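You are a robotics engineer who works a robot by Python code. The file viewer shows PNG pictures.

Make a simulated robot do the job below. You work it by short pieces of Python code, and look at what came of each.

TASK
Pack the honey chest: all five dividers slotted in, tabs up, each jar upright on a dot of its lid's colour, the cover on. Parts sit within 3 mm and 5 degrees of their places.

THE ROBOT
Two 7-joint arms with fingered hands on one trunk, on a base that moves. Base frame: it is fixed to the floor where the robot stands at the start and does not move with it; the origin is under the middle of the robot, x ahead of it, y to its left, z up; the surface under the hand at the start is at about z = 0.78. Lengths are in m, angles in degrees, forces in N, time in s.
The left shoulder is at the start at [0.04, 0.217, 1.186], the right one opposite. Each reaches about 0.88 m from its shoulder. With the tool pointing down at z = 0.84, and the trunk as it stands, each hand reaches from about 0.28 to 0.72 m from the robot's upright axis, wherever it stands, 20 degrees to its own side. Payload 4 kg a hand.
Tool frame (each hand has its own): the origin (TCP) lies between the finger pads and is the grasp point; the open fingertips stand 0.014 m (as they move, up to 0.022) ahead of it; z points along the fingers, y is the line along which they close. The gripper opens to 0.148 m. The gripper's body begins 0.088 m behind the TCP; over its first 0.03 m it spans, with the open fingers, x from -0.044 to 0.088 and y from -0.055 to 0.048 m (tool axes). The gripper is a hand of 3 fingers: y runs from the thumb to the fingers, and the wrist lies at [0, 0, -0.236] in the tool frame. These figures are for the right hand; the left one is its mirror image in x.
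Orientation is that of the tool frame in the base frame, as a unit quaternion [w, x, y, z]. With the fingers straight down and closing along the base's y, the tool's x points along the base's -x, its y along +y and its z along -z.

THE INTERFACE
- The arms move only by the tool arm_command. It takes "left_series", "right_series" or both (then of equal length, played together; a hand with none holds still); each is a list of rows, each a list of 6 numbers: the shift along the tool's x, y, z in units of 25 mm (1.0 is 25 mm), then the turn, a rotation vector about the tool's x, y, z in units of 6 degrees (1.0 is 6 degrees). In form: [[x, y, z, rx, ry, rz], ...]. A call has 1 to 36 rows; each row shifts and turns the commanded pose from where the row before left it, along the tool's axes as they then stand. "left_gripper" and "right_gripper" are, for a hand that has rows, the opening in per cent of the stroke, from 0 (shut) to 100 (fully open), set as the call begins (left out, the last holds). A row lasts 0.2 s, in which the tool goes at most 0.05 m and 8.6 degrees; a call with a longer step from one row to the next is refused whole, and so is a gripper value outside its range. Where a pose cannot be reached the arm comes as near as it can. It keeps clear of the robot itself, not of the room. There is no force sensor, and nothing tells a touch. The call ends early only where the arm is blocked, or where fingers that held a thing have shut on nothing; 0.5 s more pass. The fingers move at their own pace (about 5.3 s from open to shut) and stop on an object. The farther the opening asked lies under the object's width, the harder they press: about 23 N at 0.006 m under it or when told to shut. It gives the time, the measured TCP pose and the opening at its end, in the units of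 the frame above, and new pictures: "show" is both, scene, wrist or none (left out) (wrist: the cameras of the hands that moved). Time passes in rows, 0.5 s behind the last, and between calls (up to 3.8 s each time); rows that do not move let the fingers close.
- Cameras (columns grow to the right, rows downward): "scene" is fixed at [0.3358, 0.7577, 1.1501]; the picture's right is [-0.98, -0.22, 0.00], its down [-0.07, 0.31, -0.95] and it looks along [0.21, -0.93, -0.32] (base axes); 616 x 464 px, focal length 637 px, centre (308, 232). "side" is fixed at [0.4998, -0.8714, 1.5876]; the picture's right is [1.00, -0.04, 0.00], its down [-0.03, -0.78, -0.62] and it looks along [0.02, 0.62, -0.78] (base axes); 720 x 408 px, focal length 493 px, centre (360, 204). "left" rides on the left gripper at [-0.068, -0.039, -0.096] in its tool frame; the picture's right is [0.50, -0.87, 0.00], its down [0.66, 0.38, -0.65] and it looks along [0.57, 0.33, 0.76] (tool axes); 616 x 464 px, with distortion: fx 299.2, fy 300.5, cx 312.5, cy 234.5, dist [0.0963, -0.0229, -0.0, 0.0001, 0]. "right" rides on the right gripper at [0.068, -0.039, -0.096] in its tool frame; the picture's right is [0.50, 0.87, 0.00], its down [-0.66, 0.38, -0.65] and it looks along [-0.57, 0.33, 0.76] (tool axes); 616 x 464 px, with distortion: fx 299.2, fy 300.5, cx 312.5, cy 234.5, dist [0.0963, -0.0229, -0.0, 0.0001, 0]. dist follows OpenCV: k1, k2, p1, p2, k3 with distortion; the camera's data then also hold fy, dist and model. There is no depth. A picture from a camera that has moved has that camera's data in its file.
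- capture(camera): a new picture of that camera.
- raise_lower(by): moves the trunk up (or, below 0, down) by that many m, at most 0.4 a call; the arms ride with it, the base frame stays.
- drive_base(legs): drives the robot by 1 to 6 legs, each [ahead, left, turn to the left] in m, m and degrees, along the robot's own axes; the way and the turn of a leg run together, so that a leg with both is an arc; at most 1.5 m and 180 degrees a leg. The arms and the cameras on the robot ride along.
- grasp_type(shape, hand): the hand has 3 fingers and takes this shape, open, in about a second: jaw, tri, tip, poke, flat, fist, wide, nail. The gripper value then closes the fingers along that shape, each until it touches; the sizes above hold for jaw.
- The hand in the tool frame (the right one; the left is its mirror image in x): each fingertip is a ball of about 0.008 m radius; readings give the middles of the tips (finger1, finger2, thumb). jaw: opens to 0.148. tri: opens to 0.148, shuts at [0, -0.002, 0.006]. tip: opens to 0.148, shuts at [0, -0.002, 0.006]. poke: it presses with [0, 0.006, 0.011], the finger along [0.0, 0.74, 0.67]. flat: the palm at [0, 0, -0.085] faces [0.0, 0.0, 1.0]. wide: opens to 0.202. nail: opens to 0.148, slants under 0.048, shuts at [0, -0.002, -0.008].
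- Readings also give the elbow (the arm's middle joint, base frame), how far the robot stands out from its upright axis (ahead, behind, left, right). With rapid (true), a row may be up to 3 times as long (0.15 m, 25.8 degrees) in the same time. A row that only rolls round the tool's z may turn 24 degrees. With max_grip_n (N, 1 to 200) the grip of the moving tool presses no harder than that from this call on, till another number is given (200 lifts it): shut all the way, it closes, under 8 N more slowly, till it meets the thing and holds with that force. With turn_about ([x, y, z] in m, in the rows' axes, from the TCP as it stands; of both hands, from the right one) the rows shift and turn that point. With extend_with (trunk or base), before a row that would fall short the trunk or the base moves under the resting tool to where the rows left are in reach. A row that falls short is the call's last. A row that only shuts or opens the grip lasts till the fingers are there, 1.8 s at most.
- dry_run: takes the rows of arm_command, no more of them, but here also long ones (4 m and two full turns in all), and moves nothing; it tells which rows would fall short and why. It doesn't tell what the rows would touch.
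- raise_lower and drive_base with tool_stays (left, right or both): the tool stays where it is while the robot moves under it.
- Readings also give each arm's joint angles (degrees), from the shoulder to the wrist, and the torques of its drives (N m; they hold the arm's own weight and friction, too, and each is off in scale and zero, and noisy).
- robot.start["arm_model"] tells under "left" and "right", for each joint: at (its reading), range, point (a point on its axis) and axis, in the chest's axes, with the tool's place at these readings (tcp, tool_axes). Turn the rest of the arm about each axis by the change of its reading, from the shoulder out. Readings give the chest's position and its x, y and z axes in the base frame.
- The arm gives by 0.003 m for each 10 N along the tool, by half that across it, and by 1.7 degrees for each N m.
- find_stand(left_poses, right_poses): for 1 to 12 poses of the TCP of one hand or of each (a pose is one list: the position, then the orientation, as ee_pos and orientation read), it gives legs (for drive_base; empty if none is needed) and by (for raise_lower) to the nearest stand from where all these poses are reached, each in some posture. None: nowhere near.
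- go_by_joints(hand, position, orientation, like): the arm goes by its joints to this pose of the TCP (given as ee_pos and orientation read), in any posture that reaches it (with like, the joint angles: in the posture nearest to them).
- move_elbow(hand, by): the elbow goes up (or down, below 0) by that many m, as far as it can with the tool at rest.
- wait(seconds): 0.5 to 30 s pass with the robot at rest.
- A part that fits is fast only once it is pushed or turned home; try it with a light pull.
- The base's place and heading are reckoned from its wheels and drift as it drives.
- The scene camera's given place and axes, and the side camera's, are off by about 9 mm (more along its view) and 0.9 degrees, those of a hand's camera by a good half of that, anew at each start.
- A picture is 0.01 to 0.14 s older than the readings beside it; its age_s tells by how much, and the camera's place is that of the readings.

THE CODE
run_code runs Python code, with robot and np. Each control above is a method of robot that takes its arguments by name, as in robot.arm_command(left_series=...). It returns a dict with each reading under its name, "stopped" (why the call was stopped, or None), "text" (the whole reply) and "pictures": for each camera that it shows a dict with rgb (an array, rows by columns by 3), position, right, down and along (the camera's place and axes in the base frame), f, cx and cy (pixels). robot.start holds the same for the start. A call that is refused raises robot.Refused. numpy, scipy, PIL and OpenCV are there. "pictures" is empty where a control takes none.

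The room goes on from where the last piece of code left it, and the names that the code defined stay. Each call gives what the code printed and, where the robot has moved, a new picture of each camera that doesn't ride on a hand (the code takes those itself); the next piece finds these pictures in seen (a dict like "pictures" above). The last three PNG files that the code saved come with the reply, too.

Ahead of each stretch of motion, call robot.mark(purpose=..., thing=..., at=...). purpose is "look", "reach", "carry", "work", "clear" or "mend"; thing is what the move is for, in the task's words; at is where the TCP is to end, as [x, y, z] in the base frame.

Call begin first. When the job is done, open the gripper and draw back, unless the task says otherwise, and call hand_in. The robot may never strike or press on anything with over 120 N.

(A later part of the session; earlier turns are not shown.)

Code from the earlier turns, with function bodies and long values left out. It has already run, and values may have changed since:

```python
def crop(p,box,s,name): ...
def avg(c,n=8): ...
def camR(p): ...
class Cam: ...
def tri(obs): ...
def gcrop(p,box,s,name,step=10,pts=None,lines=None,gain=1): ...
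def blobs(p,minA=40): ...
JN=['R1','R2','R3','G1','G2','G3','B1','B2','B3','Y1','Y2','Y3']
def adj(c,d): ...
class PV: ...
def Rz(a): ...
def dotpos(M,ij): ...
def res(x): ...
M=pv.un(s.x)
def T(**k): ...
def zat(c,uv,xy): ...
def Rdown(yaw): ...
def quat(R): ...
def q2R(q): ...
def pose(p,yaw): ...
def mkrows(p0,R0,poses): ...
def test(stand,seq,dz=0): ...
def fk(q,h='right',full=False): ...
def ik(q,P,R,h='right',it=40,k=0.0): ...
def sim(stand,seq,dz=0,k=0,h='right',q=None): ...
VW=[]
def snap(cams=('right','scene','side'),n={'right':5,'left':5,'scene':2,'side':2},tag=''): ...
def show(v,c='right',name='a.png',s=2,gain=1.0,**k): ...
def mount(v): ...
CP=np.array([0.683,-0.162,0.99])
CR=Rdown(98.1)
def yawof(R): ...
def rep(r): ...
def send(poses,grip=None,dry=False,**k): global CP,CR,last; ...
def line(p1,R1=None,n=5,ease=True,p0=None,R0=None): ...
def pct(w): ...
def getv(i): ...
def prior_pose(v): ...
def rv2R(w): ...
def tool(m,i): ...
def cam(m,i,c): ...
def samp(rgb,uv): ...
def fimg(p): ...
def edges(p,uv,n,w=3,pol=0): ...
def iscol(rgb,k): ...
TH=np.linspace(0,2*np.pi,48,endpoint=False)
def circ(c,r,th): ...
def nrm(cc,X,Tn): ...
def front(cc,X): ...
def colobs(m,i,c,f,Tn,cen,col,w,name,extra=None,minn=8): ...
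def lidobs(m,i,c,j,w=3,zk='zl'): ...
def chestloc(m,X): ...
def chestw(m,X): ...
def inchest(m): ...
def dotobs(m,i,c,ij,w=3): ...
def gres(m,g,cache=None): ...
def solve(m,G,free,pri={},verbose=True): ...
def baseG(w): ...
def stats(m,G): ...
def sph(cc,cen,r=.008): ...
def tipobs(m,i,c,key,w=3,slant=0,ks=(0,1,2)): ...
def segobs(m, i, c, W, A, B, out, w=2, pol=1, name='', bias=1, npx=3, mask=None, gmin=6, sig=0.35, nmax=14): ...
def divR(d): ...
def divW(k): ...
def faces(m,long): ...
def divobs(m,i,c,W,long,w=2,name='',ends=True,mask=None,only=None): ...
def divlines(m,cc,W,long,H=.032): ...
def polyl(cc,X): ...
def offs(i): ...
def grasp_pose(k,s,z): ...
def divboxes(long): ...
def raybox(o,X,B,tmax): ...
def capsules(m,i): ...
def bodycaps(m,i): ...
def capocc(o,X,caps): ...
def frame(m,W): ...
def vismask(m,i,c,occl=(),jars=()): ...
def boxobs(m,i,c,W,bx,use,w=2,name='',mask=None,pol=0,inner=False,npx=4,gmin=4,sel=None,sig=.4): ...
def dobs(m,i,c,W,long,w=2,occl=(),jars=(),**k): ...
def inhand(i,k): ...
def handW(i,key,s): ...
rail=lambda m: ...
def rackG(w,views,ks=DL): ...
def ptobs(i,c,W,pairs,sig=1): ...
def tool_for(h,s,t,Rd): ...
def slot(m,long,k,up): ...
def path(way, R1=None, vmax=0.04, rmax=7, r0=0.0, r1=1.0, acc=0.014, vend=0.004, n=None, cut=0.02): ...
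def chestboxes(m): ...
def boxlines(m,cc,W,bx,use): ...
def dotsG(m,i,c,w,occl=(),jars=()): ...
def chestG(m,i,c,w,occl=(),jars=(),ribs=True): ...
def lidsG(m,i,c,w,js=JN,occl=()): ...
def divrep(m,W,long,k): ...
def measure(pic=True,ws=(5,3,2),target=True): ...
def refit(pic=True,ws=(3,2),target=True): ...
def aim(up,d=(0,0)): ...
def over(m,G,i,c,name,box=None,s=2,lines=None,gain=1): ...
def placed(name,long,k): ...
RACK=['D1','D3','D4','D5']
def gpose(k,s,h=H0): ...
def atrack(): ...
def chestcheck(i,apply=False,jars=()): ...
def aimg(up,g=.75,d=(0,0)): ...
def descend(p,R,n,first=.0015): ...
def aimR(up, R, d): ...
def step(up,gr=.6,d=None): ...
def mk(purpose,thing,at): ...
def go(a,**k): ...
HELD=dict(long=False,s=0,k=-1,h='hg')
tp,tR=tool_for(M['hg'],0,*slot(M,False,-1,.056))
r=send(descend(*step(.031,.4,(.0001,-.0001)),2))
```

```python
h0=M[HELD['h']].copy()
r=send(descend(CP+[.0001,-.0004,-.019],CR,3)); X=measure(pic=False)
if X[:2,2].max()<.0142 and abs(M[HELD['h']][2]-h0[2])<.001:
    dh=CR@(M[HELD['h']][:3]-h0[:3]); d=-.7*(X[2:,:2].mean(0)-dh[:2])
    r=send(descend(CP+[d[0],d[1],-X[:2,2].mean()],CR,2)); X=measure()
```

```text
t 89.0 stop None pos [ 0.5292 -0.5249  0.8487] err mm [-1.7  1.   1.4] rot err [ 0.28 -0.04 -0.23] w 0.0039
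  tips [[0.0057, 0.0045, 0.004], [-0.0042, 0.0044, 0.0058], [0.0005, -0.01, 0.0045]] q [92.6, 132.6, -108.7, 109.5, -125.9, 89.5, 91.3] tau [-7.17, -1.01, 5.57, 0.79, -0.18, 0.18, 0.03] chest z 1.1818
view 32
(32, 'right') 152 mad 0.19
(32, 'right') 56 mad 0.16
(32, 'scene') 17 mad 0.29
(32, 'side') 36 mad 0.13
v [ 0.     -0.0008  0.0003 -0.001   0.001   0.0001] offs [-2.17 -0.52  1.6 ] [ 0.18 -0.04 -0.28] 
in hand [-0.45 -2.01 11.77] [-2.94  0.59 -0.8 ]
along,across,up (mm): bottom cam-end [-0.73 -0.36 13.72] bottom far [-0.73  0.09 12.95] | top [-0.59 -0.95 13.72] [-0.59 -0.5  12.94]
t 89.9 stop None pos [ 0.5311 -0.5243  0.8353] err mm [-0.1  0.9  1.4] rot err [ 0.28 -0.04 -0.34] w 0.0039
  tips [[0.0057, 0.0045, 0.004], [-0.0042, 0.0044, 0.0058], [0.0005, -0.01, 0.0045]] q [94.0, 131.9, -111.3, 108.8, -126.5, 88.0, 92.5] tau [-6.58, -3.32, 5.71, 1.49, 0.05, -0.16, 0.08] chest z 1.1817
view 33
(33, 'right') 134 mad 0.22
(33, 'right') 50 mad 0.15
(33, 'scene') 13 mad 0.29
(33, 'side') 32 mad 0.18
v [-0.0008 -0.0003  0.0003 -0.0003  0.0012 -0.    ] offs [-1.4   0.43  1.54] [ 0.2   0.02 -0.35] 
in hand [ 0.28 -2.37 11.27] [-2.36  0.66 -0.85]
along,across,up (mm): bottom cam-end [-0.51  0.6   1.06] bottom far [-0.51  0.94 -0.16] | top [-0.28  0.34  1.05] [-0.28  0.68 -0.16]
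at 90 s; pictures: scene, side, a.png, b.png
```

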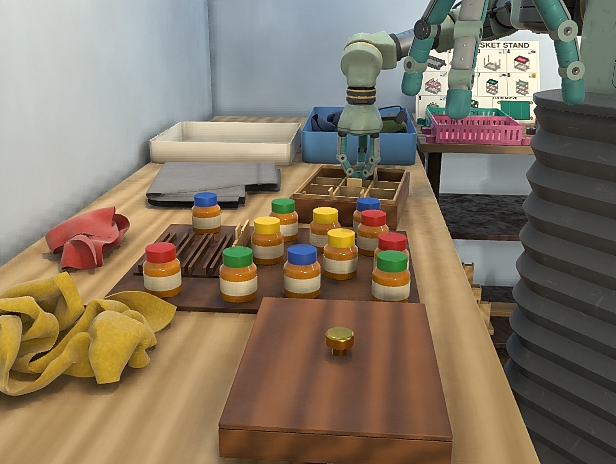

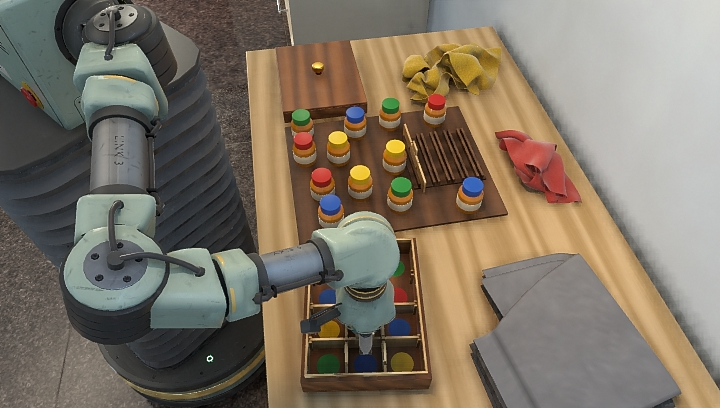

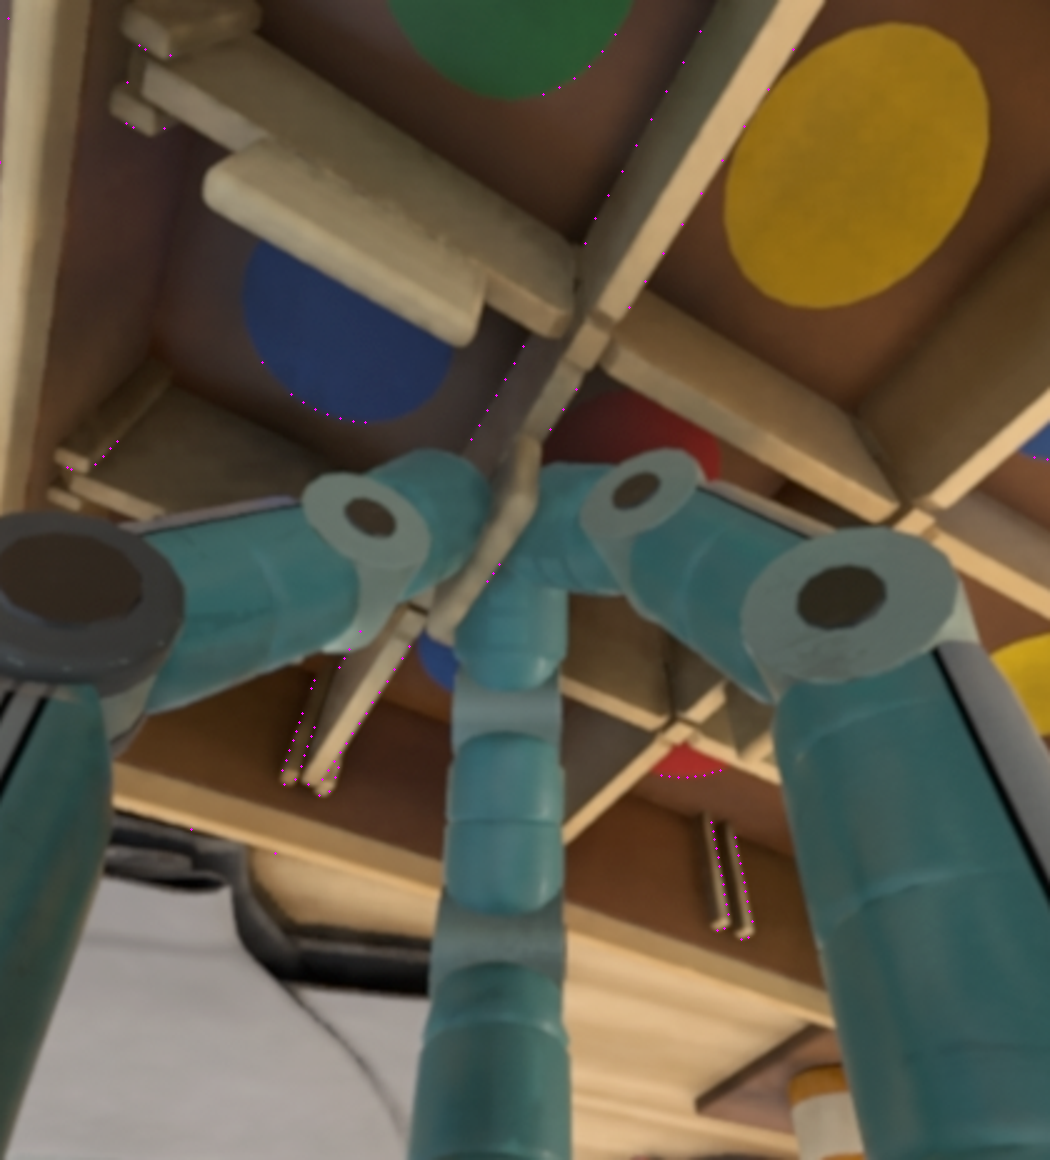

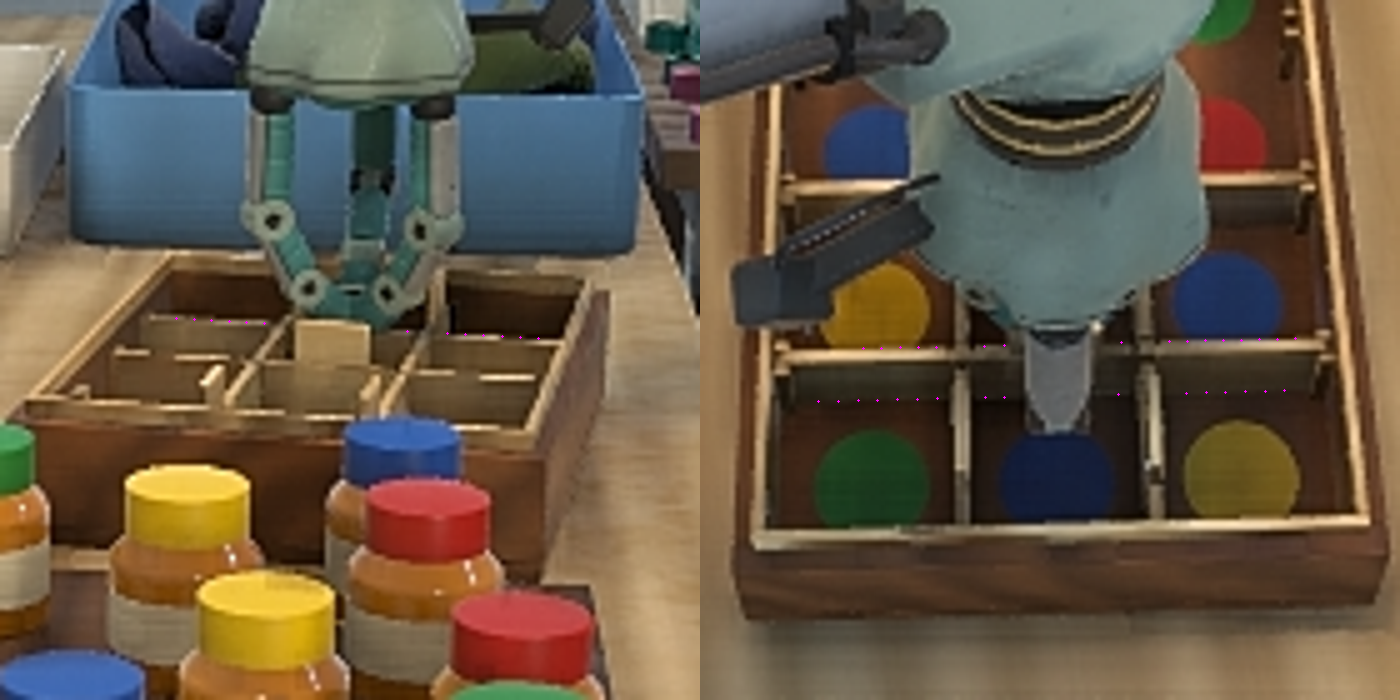

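```python
placed('Sm',False,-1)
mk('clear','short divider',CP)
r=send([(CP,CR)]*2,grip=pct(.0145))
HS1=np.array([0,-.003,.0155,np.radians(-2),0,0]); gp,gR=gpose('D1',-.002,HS1)
mk('reach','short divider',gp)
r=go(path([np.r_[CP[:2],.905],np.r_[gp[:2],.91],gp],gR,r0=.1,r1=.82,rmax=8,cut=.018))
dp,dr=atrack(); i=len(VW)-1; VW[-1]['side']=avg('side',2); VW[-1]['scene']=avg('scene',2); chestcheck(i); print(inhand(i,'D1'))
```

```text
t 91.4 stop None pos [ 0.5301 -0.5226  0.8351] err mm [-1.1  2.6  1.2] rot err [ 0.28 -0.04 -0.34] w 0.0133
  tips [[0.0124, 0.0071, 0.0055], [-0.013, 0.0079, 0.006], [-0.0001, -0.0148, 0.0068]] q [94.0, 131.9, -111.4, 108.8, -126.5, 88.0, 92.5] tau [-6.9, -1.88, 6.0, 1.16, -0.09, -0.03, 0.02] chest z 1.1817
t 95.9 stop None pos [ 0.6433 -0.1118  0.8441] err mm [ 0.3 -1.5 -0.4] rot err [ 0.08 -0.03  0.  ] w 0.0141
  tips [[0.013, 0.007, 0.0064], [-0.013, 0.0079, 0.006], [-0.0001, -0.0148, 0.0068]] q [75.7, 72.0, -90.8, 100.9, -126.1, 90.4, 43.1] tau [11.17, 2.86, 6.58, 1.11, 0.02, -0.21, -0.04] chest z 1.1837
view 34
(34, 'right') 97 mad 0.15
v [-0.0006  0.0002  0.0008  0.0004 -0.0002 -0.0019] offs [-0.28 -0.56 -0.31] [ 0.11 -0.03 -0.11]
chest moved [-0.   -0.02] 0.01
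(array([-0.0025, -0.0034,  0.0152]), array([-2.2975,  0.1372, -0.1128]))
at 96 s; pictures: scene, side, a.png
```

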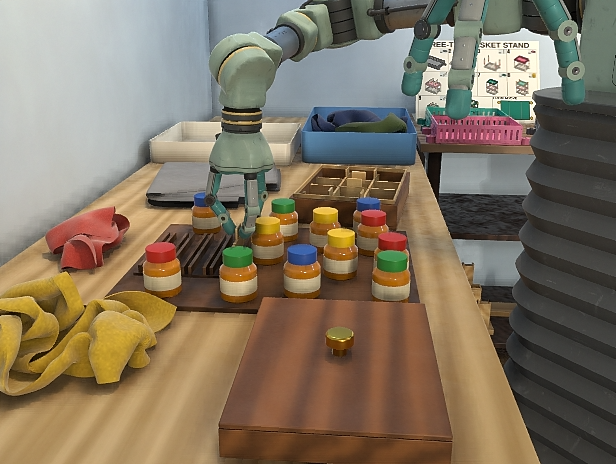

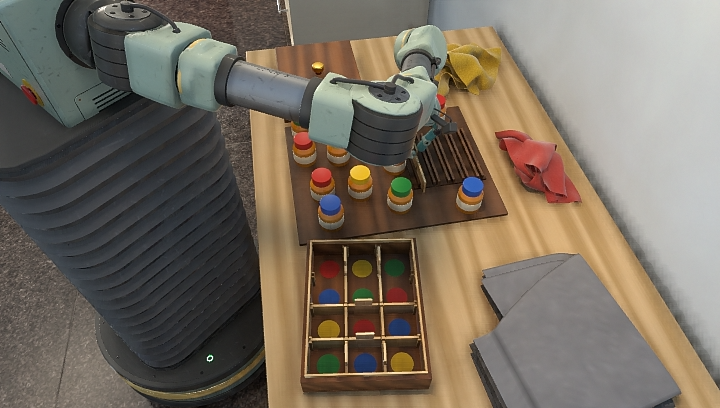

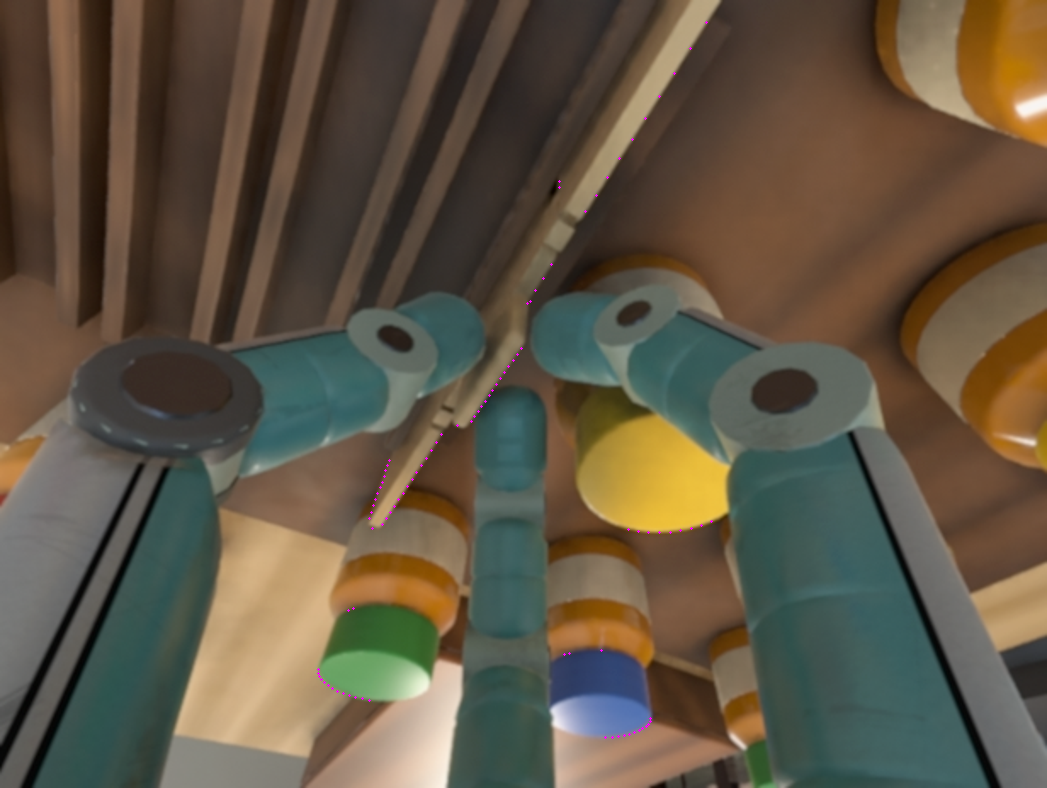

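```python
r=send([(CP,CR)]*3,grip=0,max_grip_n=20)
assert .002<r['right_width']<.008
RACK.remove('D1'); M['hg']=np.array([-.0025,-.003,.0147,np.radians(-2.4),np.radians(0),0]); HELD=dict(long=False,s=0,k=1,h='hg')
tp,tR=tool_for(M['hg'],0,*slot(M,False,1,.056)); tp=tp+[.0014,-.0002,-.0005]
mk('carry','short divider',tp-[0,0,.056])
r=go(path([np.r_[CP[:2],.932],np.r_[tp[:2],.93],tp],tR,vmax=.035,acc=.009,r0=.18,r1=.88,cut=.016,rmax=8)); X=measure(ws=(8,5,3,2))
```

```text
t 97.5 stop None pos [ 0.6435 -0.1121  0.8441] err mm [ 0.5 -1.8 -0.4] rot err [ 0.08 -0.03  0.  ] w 0.0052
  tips [[0.0062, 0.0055, 0.0045], [-0.0044, 0.0046, 0.0052], [0.0006, -0.0098, 0.0052]] q [75.7, 72.0, -90.8, 100.9, -126.1, 90.3, 43.1] tau [11.64, 2.17, 6.42, 1.35, -0.04, -0.09, 0.0] chest z 1.1837
t 102.3 stop None pos [ 0.5262 -0.3999  0.8936] err mm [-1.2  2.7 -0.3] rot err [-0.01  0.13 -0.04] w 0.0052
  tips [[0.006, 0.004, 0.0041], [-0.0044, 0.0046, 0.0052], [0.0006, -0.0098, 0.0052]] q [89.4, 121.7, -101.4, 126.5, -128.8, 98.8, 113.9] tau [-3.39, -1.42, 5.95, 1.35, -0.1, 0.06, 0.02] chest z 1.1868
view 35
(35, 'right') 144 mad 0.17
(35, 'right') 61 mad 0.17
(35, 'scene') 60 mad 0.25
(35, 'side') 58 mad 0.23
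v [-0.0001 -0.0003  0.0006 -0.0008  0.     -0.0009] offs [-1.19  1.75  0.39] [-0.1   0.07 -0.1 ] 
in hand [-2.78 -2.24 13.7 ] [-2.2   0.24 -0.36]
along,across,up (mm): bottom cam-end [ 0.3   1.75 57.36] bottom far [ 0.29  2.53 56.35] | top [ 0.48  1.93 57.36] [ 0.48  2.7  56.35]
at 102 s; pictures: scene, side, a.png, b.png
```

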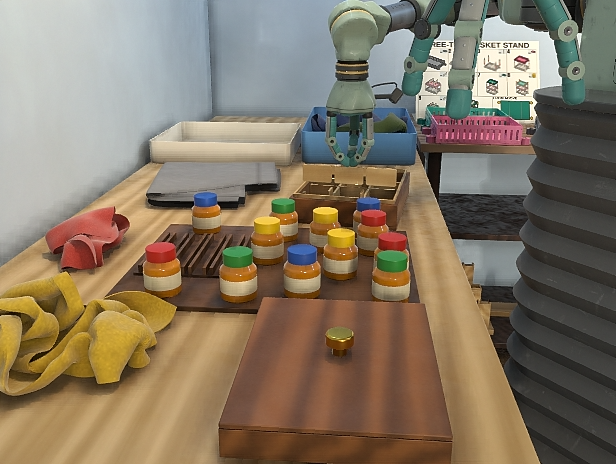

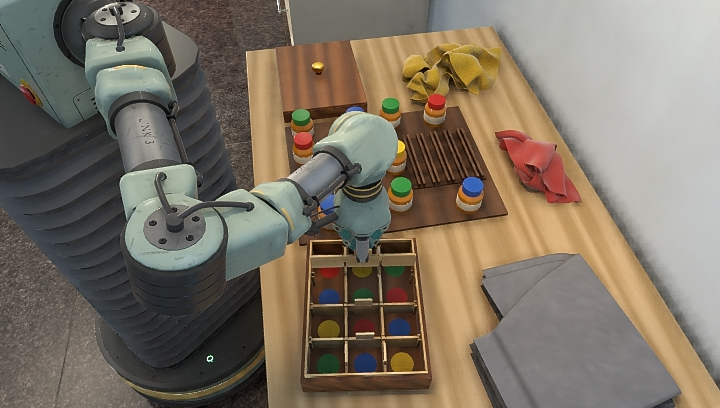

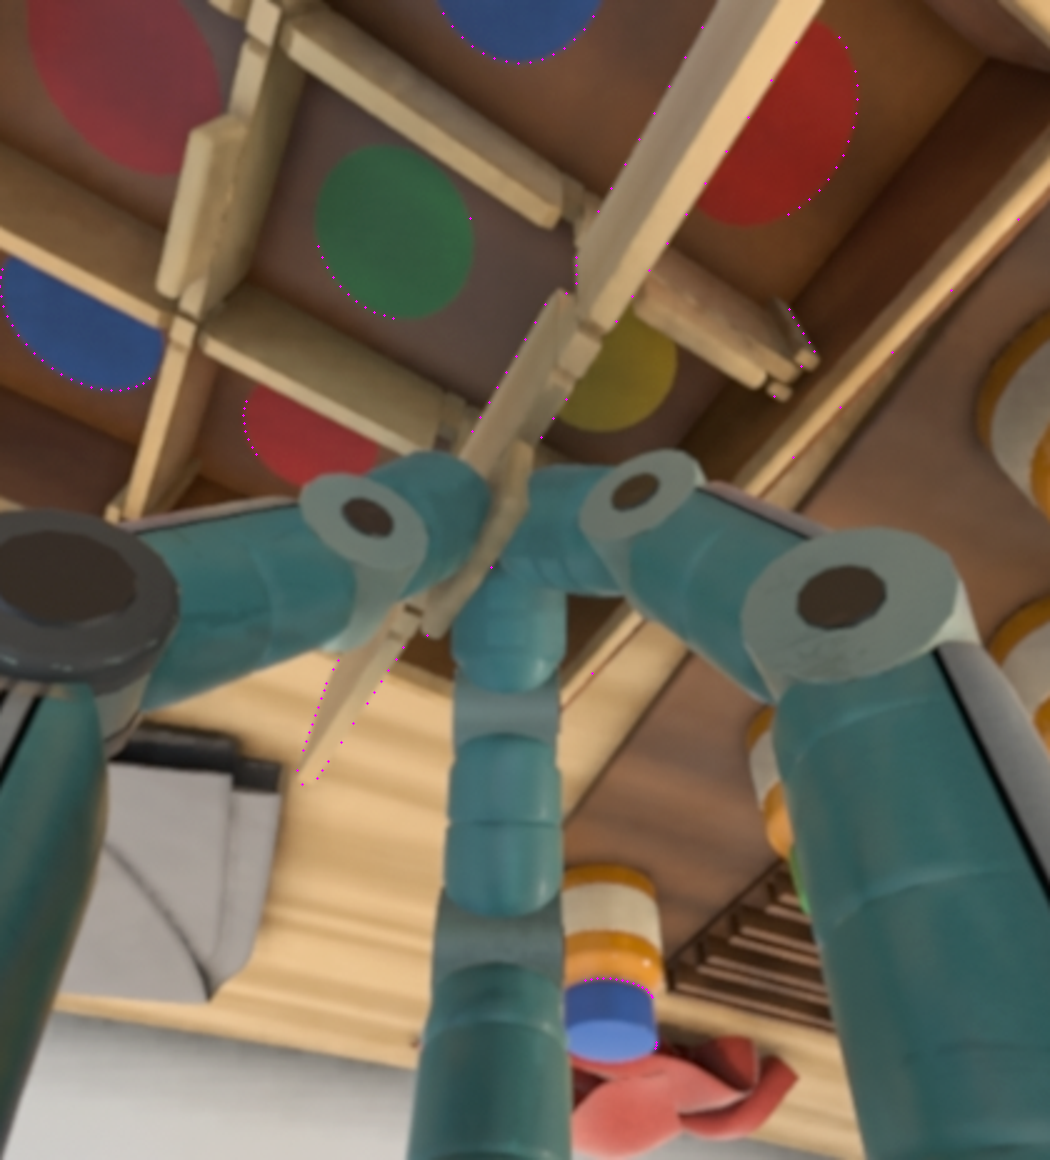

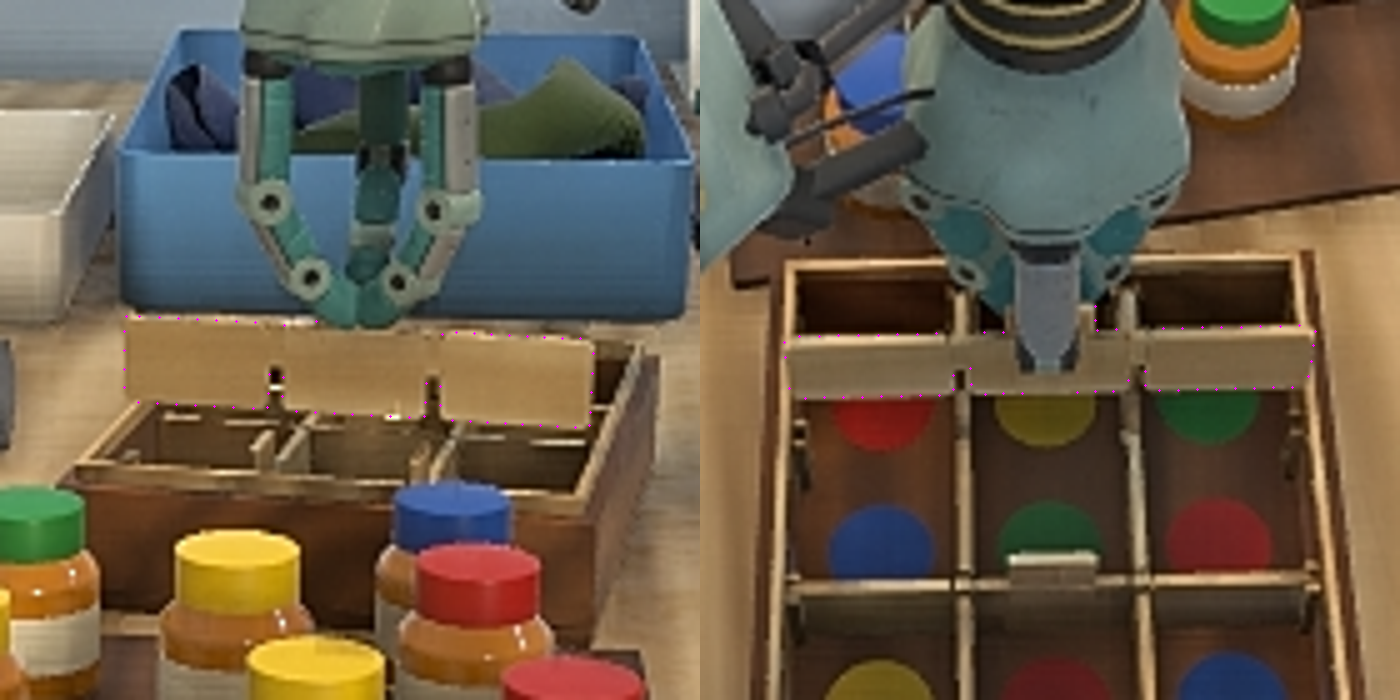

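```python
r=send(descend(*step(.0375,.9,(.0002,.0007)),4)); X=measure(pic=False)
```

```text
t 103.6 stop None pos [ 0.5277 -0.4054  0.876 ] err mm [ 0.6 -1.2  1.4] rot err [ 0.19 -0.06 -0.49] w 0.0052
  tips [[0.006, 0.004, 0.0041], [-0.0044, 0.0046, 0.0052], [0.0006, -0.0098, 0.0052]] q [90.7, 122.2, -106.0, 125.5, -129.4, 94.6, 115.2] tau [-3.07, -1.96, 5.65, 1.24, -0.15, -0.13, 0.07] chest z 1.1868
view 36
(36, 'right') 120 mad 0.21
(36, 'right') 64 mad 0.12
(36, 'scene') 49 mad 0.23
(36, 'side') 56 mad 0.20
v [-0.0014  0.0005 -0.0003  0.0008  0.002   0.0013] offs [-1.38 -0.56  0.22] [ 0.25  0.04 -0.35] 
in hand [-2.78 -2.27 13.53] [-2.21  0.08 -0.33]
along,across,up (mm): bottom cam-end [ 0.1  -0.96 37.23] bottom far [ 0.1  -1.75 37.74] | top [ 0.   -1.15 37.23] [ 0.   -1.94 37.74]
at 104 s; pictures: scene, side
```

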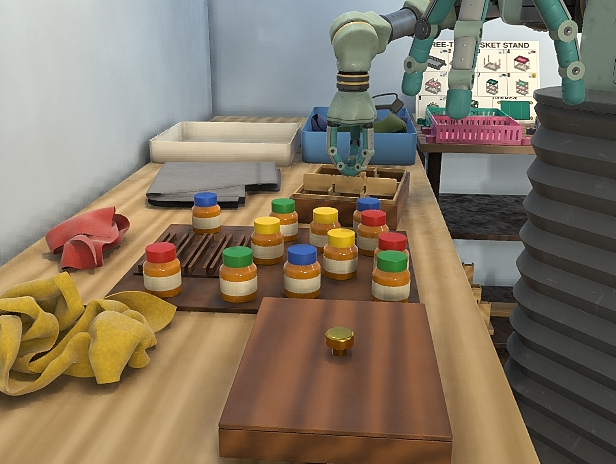

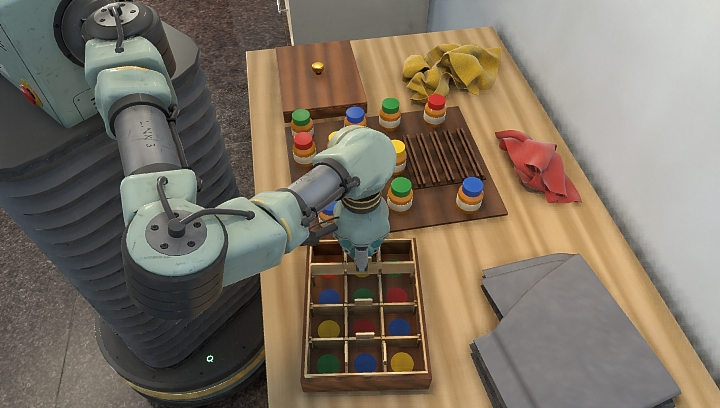

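```python
r=send(descend(*step(.0315,.6,(0,-.0003)),2,first=.001)); X=measure(pic=False)
```

```text
t 104.5 stop None pos [ 0.5258 -0.4036  0.8696] err mm [-1.3 -0.6  1. ] rot err [ 0.04 -0.15 -0.07] w 0.0052
  tips [[0.0057, 0.0052, 0.0037], [-0.0044, 0.0046, 0.0052], [0.0006, -0.0098, 0.0052]] q [90.7, 121.7, -107.2, 125.6, -130.1, 93.8, 115.9] tau [-3.21, -1.53, 5.51, 1.22, -0.12, -0.09, 0.04] chest z 1.1868
view 37
(37, 'right') 113 mad 0.18
(37, 'right') 65 mad 0.13
(37, 'scene') 27 mad 0.24
(37, 'side') 51 mad 0.23
v [-0.0006 -0.0003 -0.0001  0.0001  0.0006  0.0002] offs [-1.81 -1.06  0.67] [-0.02 -0.09 -0.01] 
in hand [-2.68 -2.24 13.44] [-2.69  0.54 -0.17]
along,across,up (mm): bottom cam-end [-0.69 -0.8  32.49] bottom far [-0.69 -0.56 31.64] | top [-0.54 -0.99 32.49] [-0.54 -0.76 31.64]
at 104 s; pictures: scene, side
```

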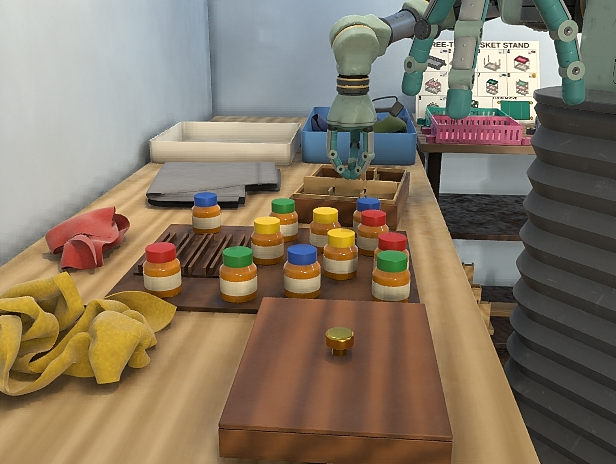

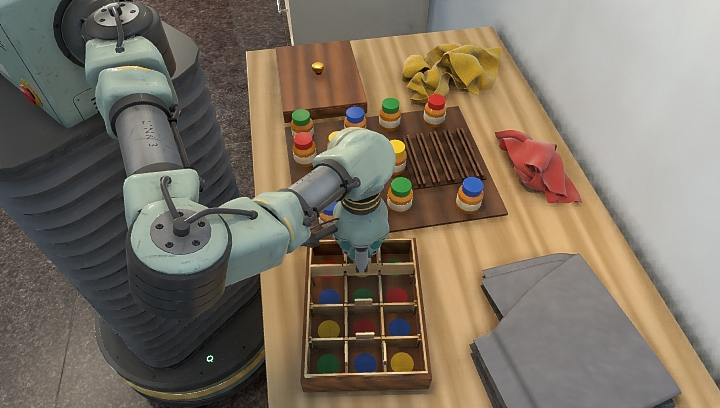

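```python
h0=M[HELD['h']].copy()
r=send(descend(CP+[.0005,.0007,-.0195],CR,3)); X=measure(pic=False)
if X[:2,2].max()<.0142 and abs(M[HELD['h']][2]-h0[2])<.001:
    dh=CR@(M[HELD['h']][:3]-h0[:3]); d=-.5*(X[2:,:2].mean(0)-dh[:2])
    r=send(descend(CP+[d[0],d[1],-X[:2,2].mean()+.0002],CR,2)); X=measure()
```

```text
t 105.8 stop None pos [ 0.527  -0.4024  0.849 ] err mm [-0.6 -0.1 -0.1] rot err [-0.08 -0.03  0.04] w 0.0052
  tips [[0.0063, 0.0037, 0.0052], [-0.0044, 0.0046, 0.0052], [0.0006, -0.0098, 0.0052]] q [92.9, 120.9, -112.1, 124.5, -131.7, 91.3, 117.5] tau [-3.42, -1.8, 5.56, 1.27, 0.05, -0.1, -0.03] chest z 1.1863
view 38
(38, 'right') 110 mad 0.18
(38, 'right') 56 mad 0.11
(38, 'scene') 14 mad 0.58
(38, 'side') 39 mad 0.12
v [-0.0007 -0.0005  0.0006  0.0011 -0.0005 -0.0004] offs [-1.45 -0.47  0.52] [-0.05 -0.13 -0.04] 
in hand [-2.96 -2.19 13.65] [-2.3   0.61 -0.51]
along,across,up (mm): bottom cam-end [ 0.45 -0.22 12.69] bottom far [ 0.45  0.98 11.72] | top [ 0.63 -0.17 12.69] [ 0.63  1.03 11.72]
t 106.7 stop None pos [ 0.5286 -0.4016  0.8382] err mm [1.2 0.9 1.1] rot err [-0.08 -0.03  0.04] w 0.0051
  tips [[0.0063, 0.0037, 0.0052], [-0.0044, 0.0046, 0.0052], [0.0006, -0.0098, 0.0052]] q [93.7, 120.2, -115.0, 123.7, -132.2, 89.2, 118.8] tau [-2.29, -2.87, 5.37, 1.98, 0.22, -0.52, -0.03] chest z 1.1863
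view 39
(39, 'right') 80 mad 0.17
(39, 'right') 47 mad 0.09
(39, 'scene') 2 mad 0.18
(39, 'side') 39 mad 0.14
v [-0.0012 -0.0008 -0.0001 -0.0002  0.0003 -0.0004] offs [-0.73  0.36  0.66] [-0.15 -0.02 -0.05] 
in hand [-3.21 -2.52 13.91] [-1.48  0.97 -0.35]
along,across,up (mm): bottom cam-end [ 0.97 -0.2   1.31] bottom far [ 0.96  0.44 -1.11] | top [1.42 0.38 1.3 ] [ 1.4   1.03 -1.12]
at 107 s; pictures: scene, side, a.png, b.png
```

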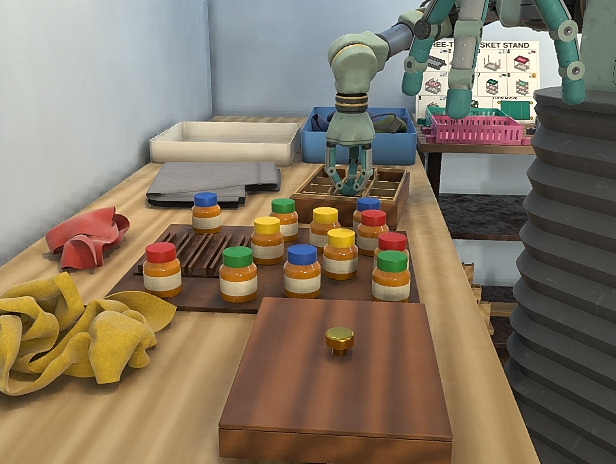

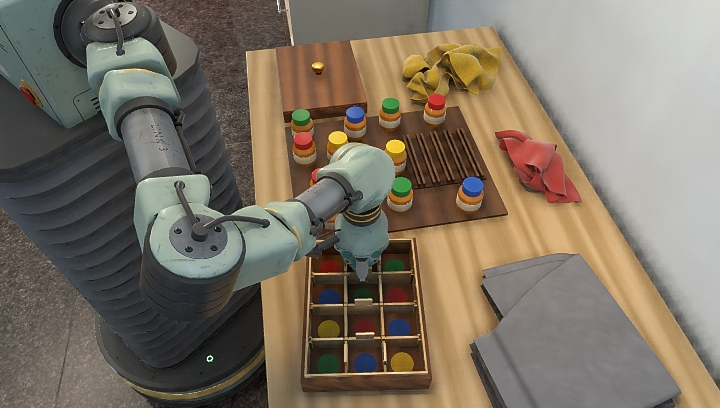

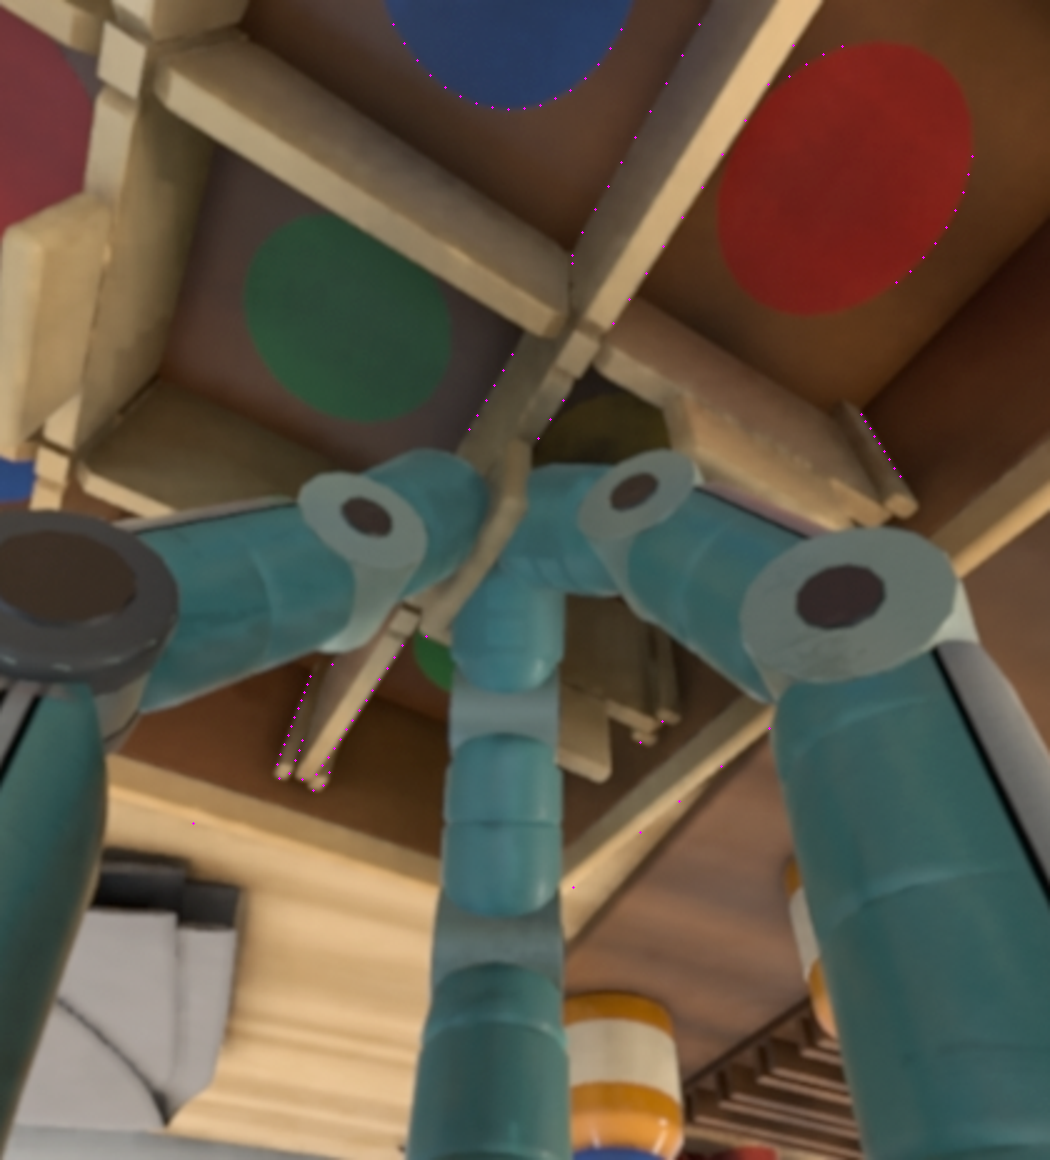

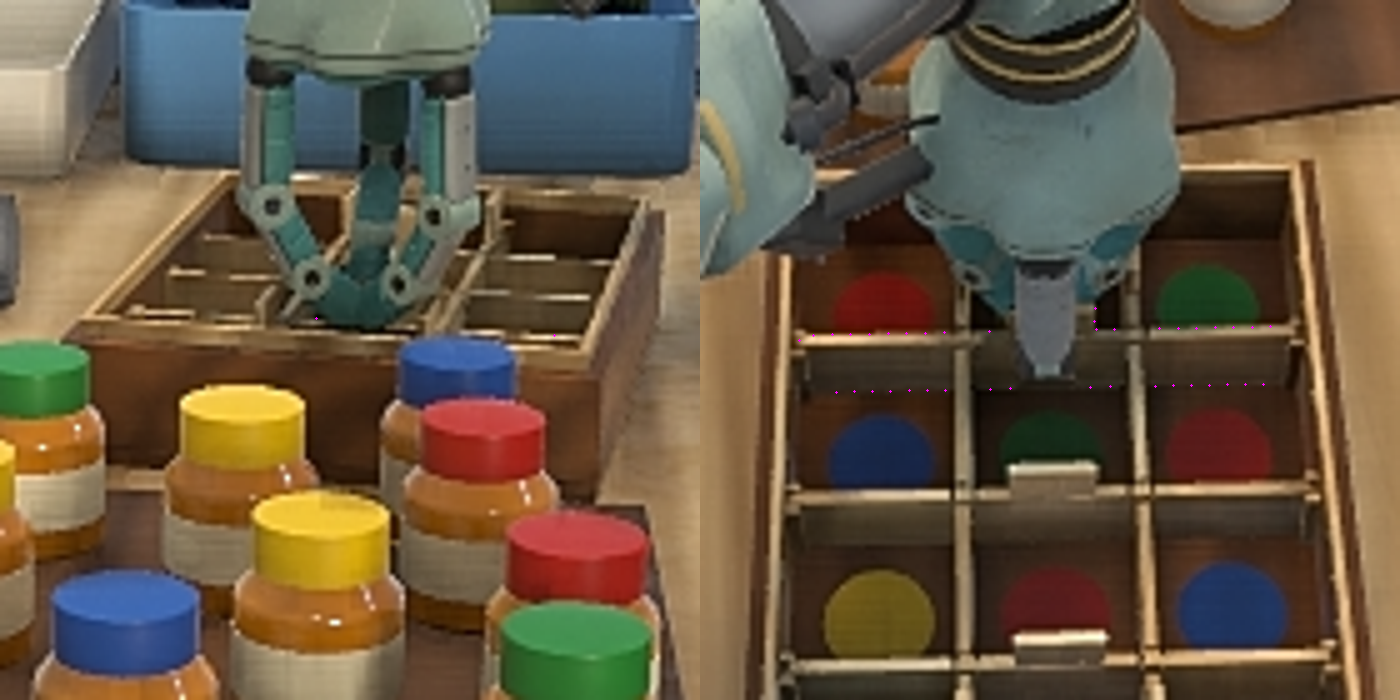

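```python
placed('Sp',False,1)
mk('clear','short divider',CP)
r=send([(CP,CR)]*2,grip=pct(.0135))
ZG=M['zl'][0]+.008-.0075+.006; print(ZG)
gp=np.r_[M['Y3'],ZG]; gR=Rdown(60)
mk('reach','yellow jar',gp)
a=path([np.r_[CP[:2],.90],np.r_[gp[:2],.905],gp],gR,r0=.1,r1=.82,rmax=8,cut=.018)
r=go(a[:2]); r=go(a[2:],grip=pct(.051))
v=snap(); i=len(VW)-1; chestcheck(i); show(v,s=1.5); gcrop(v['side'],(290,225,445,400),6,'b.png',step=0); gcrop(v['scene'],(210,160,330,280),7,'c.png',step=0)
```

```text
t 108.1 stop None pos [ 0.5293 -0.4032  0.8376] err mm [ 1.9 -0.7  0.5] rot err [-0.07 -0.26  0.05] w 0.0143
  tips [[0.0073, 0.004, 0.0026], [-0.0079, 0.0061, 0.0054], [0.0002, -0.0142, 0.005]] q [93.8, 120.2, -115.0, 123.5, -132.1, 89.0, 118.6] tau [-3.61, -1.36, 4.88, 2.58, 0.44, 0.35, 0.01] chest z 1.1846
0.8546596674848219
t 109.7 stop None pos [ 0.5282 -0.4025  0.87  ] err mm [ 0.8 -0.  -0.4] rot err [-0.07 -0.14  0.04] w 0.0127
  tips [[0.0132, 0.0061, 0.0061], [-0.0129, 0.007, 0.0059], [-0.0003, -0.014, 0.0066]] q [90.5, 121.3, -106.6, 125.2, -129.7, 94.1, 115.7] tau [-2.4, -1.72, 5.49, 1.3, -0.04, -0.1, 0.02] chest z 1.1846
t 112.6 stop None pos [ 0.6034 -0.1195  0.853 ] err mm [ 0.5 -0.6 -1.7] rot err [-0.31  0.08 -0.16] w 0.0497
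  tips [[0.0291, 0.0173, 0.0056], [-0.029, 0.0172, 0.0058], [-0.0002, -0.0328, 0.0066]] q [82.9, 74.2, -99.1, 108.9, -124.1, 90.4, 88.2] tau [10.14, 0.83, 6.42, 1.34, -0.05, -0.19, 0.05] chest z 1.1847
view 40
chest moved [-0.05  0.03] 0.02
at 113 s; pictures: scene, side, a.png, b.png, c.png
```

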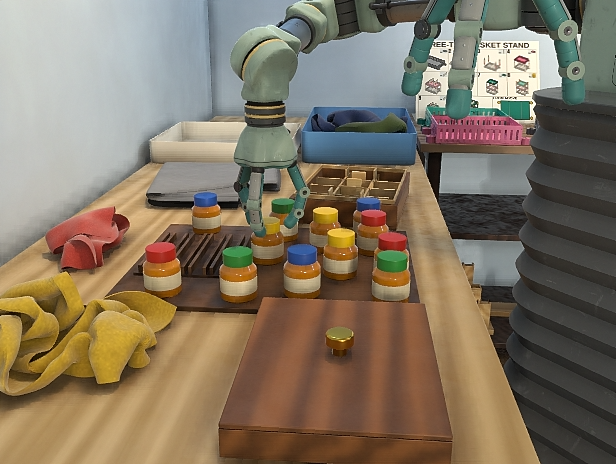

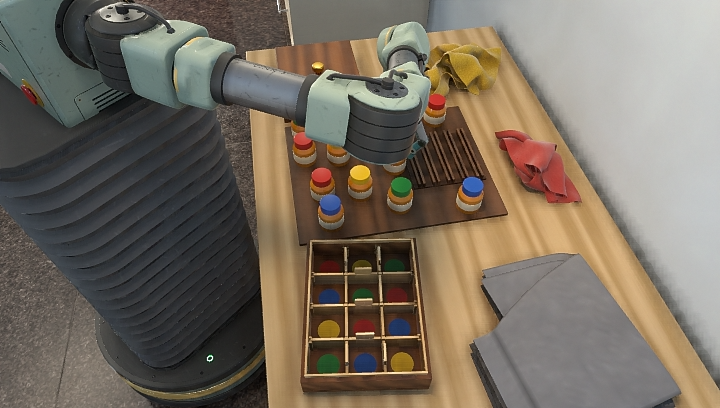

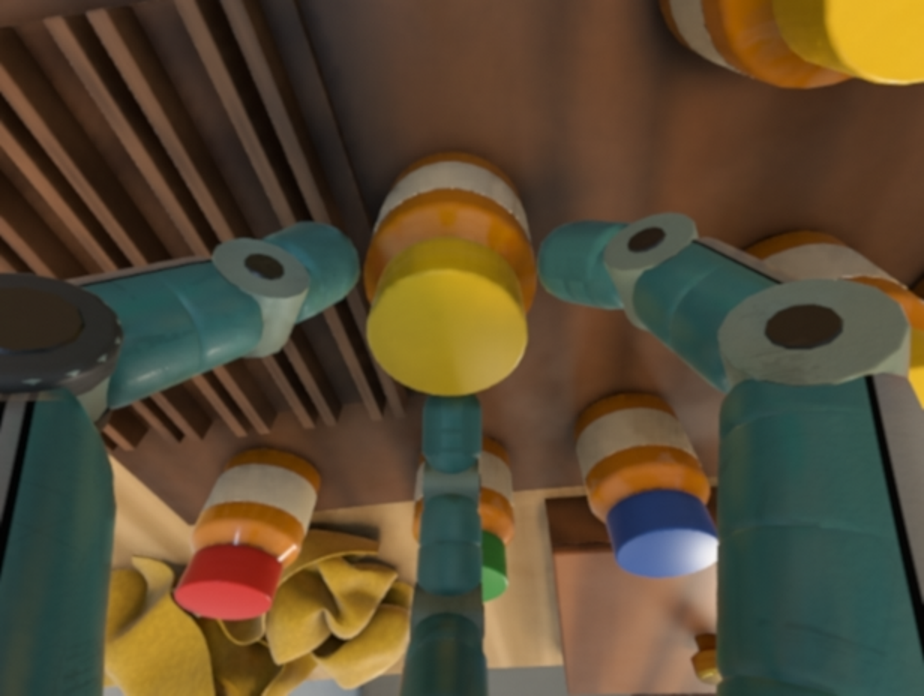

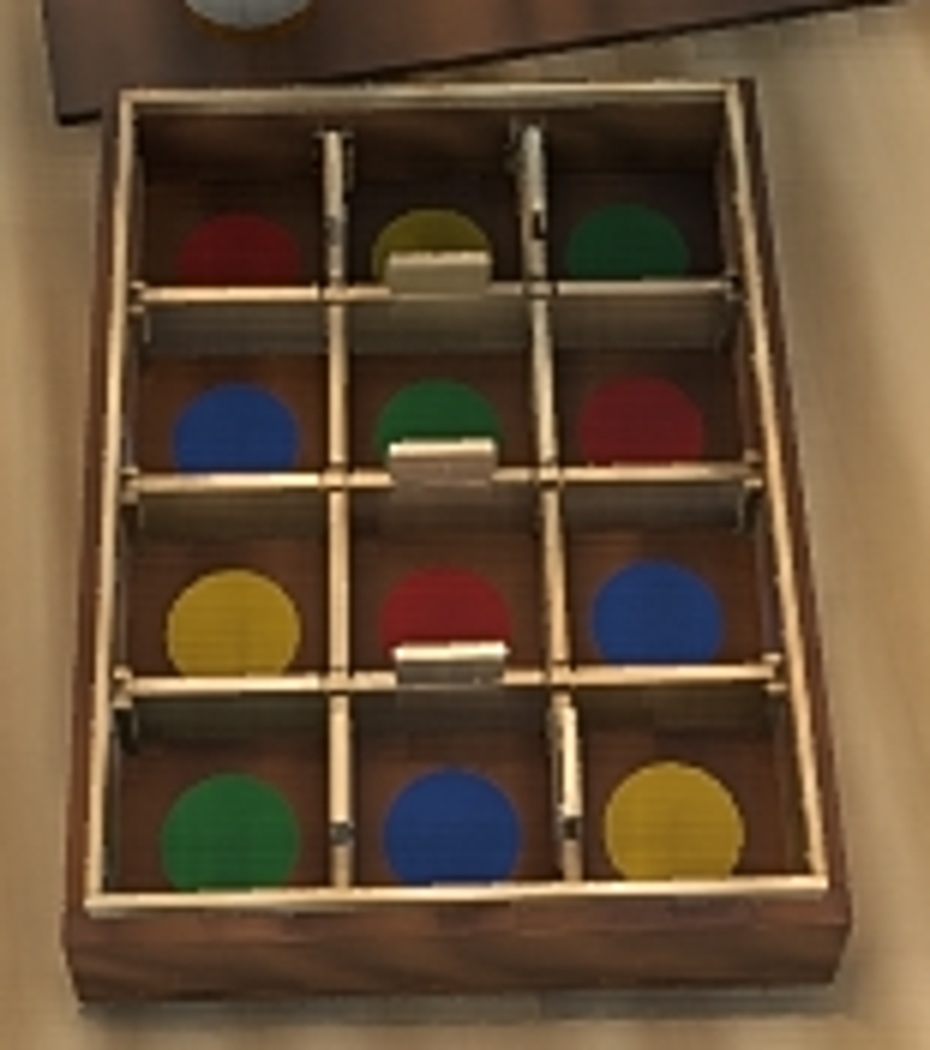

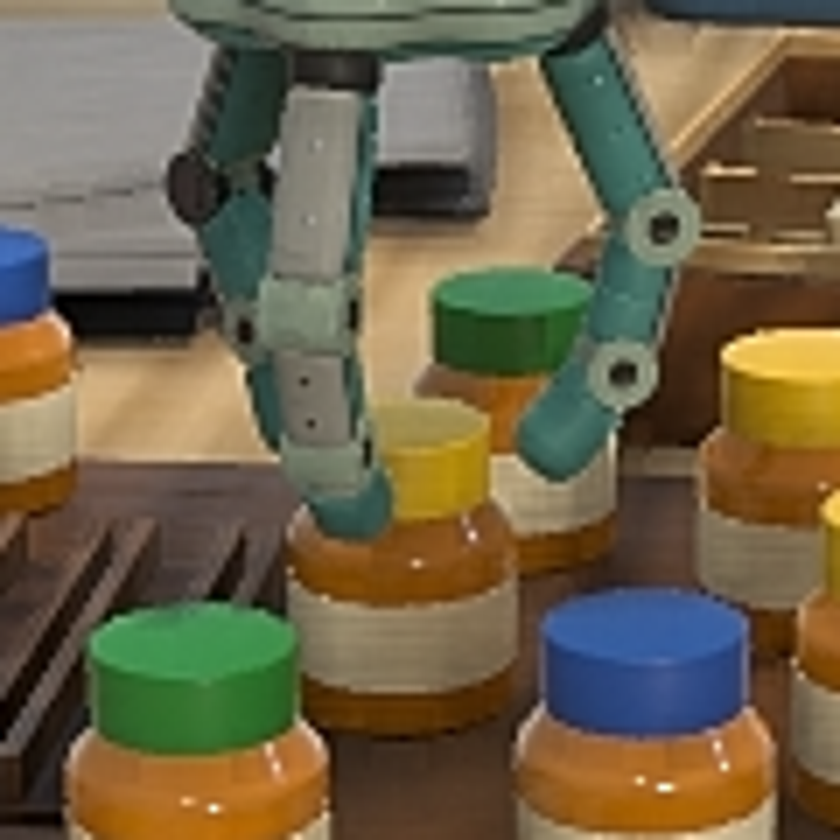

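```python
M['jr']=np.array([.025,-.0275,-.048])
def jarW(key): return lambda m,X:X@rv2R(np.r_[m[key][3:5],0]).T+m[key][:3]
def jarG(m,i,c,key,col,w,occl=(),jars=(),label=True):
    W=jarW(key); cc=cam(m,i,c); p=getv(i)[c]; cen=m[key][:3]; u=cc.t[:2]-cen[:2]; vm=vismask(m,i,c,occl,jars); dd=np.cos(TH)*u[0]+np.sin(TH)*u[1]
    sg=np.where(dd>.02,-1,1); Tn=circ(0,1,TH+np.pi/2); G=[]
    f=lambda m:W(m,circ(np.zeros(3),m['lid'][0],TH)+np.outer(sg*m['lid'][1]/2,[0,0,1]))
    X=f(m); uv=cc.proj(X); n=nrm(cc,X,Tn); n*=np.sign(((uv-cc.proj(cen))*n).sum(1))[:,None]
    o,g=edges(p,uv,n,w); ok=(g>4)&front(cc,X)&vm(cc,X)
    if ok.sum()>3: G.append(dict(i=i,c=c,f=f,ok=ok,n=n[ok],o=o[ok],name=key,bias=1,sig=.35*np.sqrt(max(1,ok.sum()/10))))
    for k in ((1,2) if label else ()):
        f=lambda m,k=k:W(m,circ(np.array([0,0,m['jr'][k]]),m['jr'][0],TH))
        X=f(m); uv=cc.proj(X); n=nrm(cc,X,Tn); n*=np.sign(((cc.proj(X+[0,0,1e-3*(3-2*k)])-uv)*n).sum(1))[:,None]
        o,g=edges(p,uv,n,w,1); ok=(g>5)&front(cc,X)&vm(cc,X)&(dd>.025+.2*np.linalg.norm(u))
        if ok.sum()>3: G.append(dict(i=i,c=c,f=f,ok=ok,n=n[ok],o=o[ok],name=key+'l',bias=0,sig=.45*np.sqrt(max(1,ok.sum()/6))))
    return G
G=[]
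for j in JN:
    M['j'+j]=np.r_[M[j],M['zl'],0,0]; oth=[np.r_[M[q],M['zl']] for q in JN if q!=j]
    for i,c in [('s','scene'),(1,'right'),(2,'right')]: G+=jarG(M,i,c,'j'+j,j[0],2,jars=oth)
solve(M,G,['jr']); stats(M,G)
i=40; M['v40']=np.zeros(6); LEFT=list(JN)
for w in (5,2):
    G=sum([jarG(M,i,'right','j'+j,j[0],w,jars=[M['j'+q] for q in JN if q!=j]) for j in JN],[]); solve(M,G,['v40'],verbose=False)
stats(M,G); p,R=tool(M,40); print(offs(40),'lid in tool',R.T@(M['jY3'][:3]-p))
over(M,G,40,'right','a.png',s=1.7)
DV={'L1':(True,1),'L2':(True,-1),'S0':(False,0),'Sm':(False,-1),'Sp':(False,1)}
for c,nm,box,s in(('side','b.png',(290,225,445,400),7),('scene','c.png',(285,150,415,220),10)):
    L=[]
    for k,(lg,_) in DV.items():
        for a_,b_,z,_,_ in faces(M,lg): L+=polyl(cam(M,40,c),divW(k)(M,np.array([[a_,0,z],[b_,0,z]])))
    over(M,[],40,c,nm,box,s,lines=L)
```

```text
cost 157.81253671463202 1947
jr [ 0.025  -0.0256 -0.0463] ± [0.0001 0.0001 0.0001]
('s', 'scene') 864 mad 0.13
(1, 'right') 774 mad 0.22
(2, 'right') 309 mad 0.16
(40, 'right') 266 mad 0.25
(array([-0.    , -0.0006, -0.0011]), array([-0.0059,  0.003 , -0.001 ])) lid in tool [-0.0006  0.0003  0.0054]
at 113 s; pictures: a.png, b.png, c.png
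```

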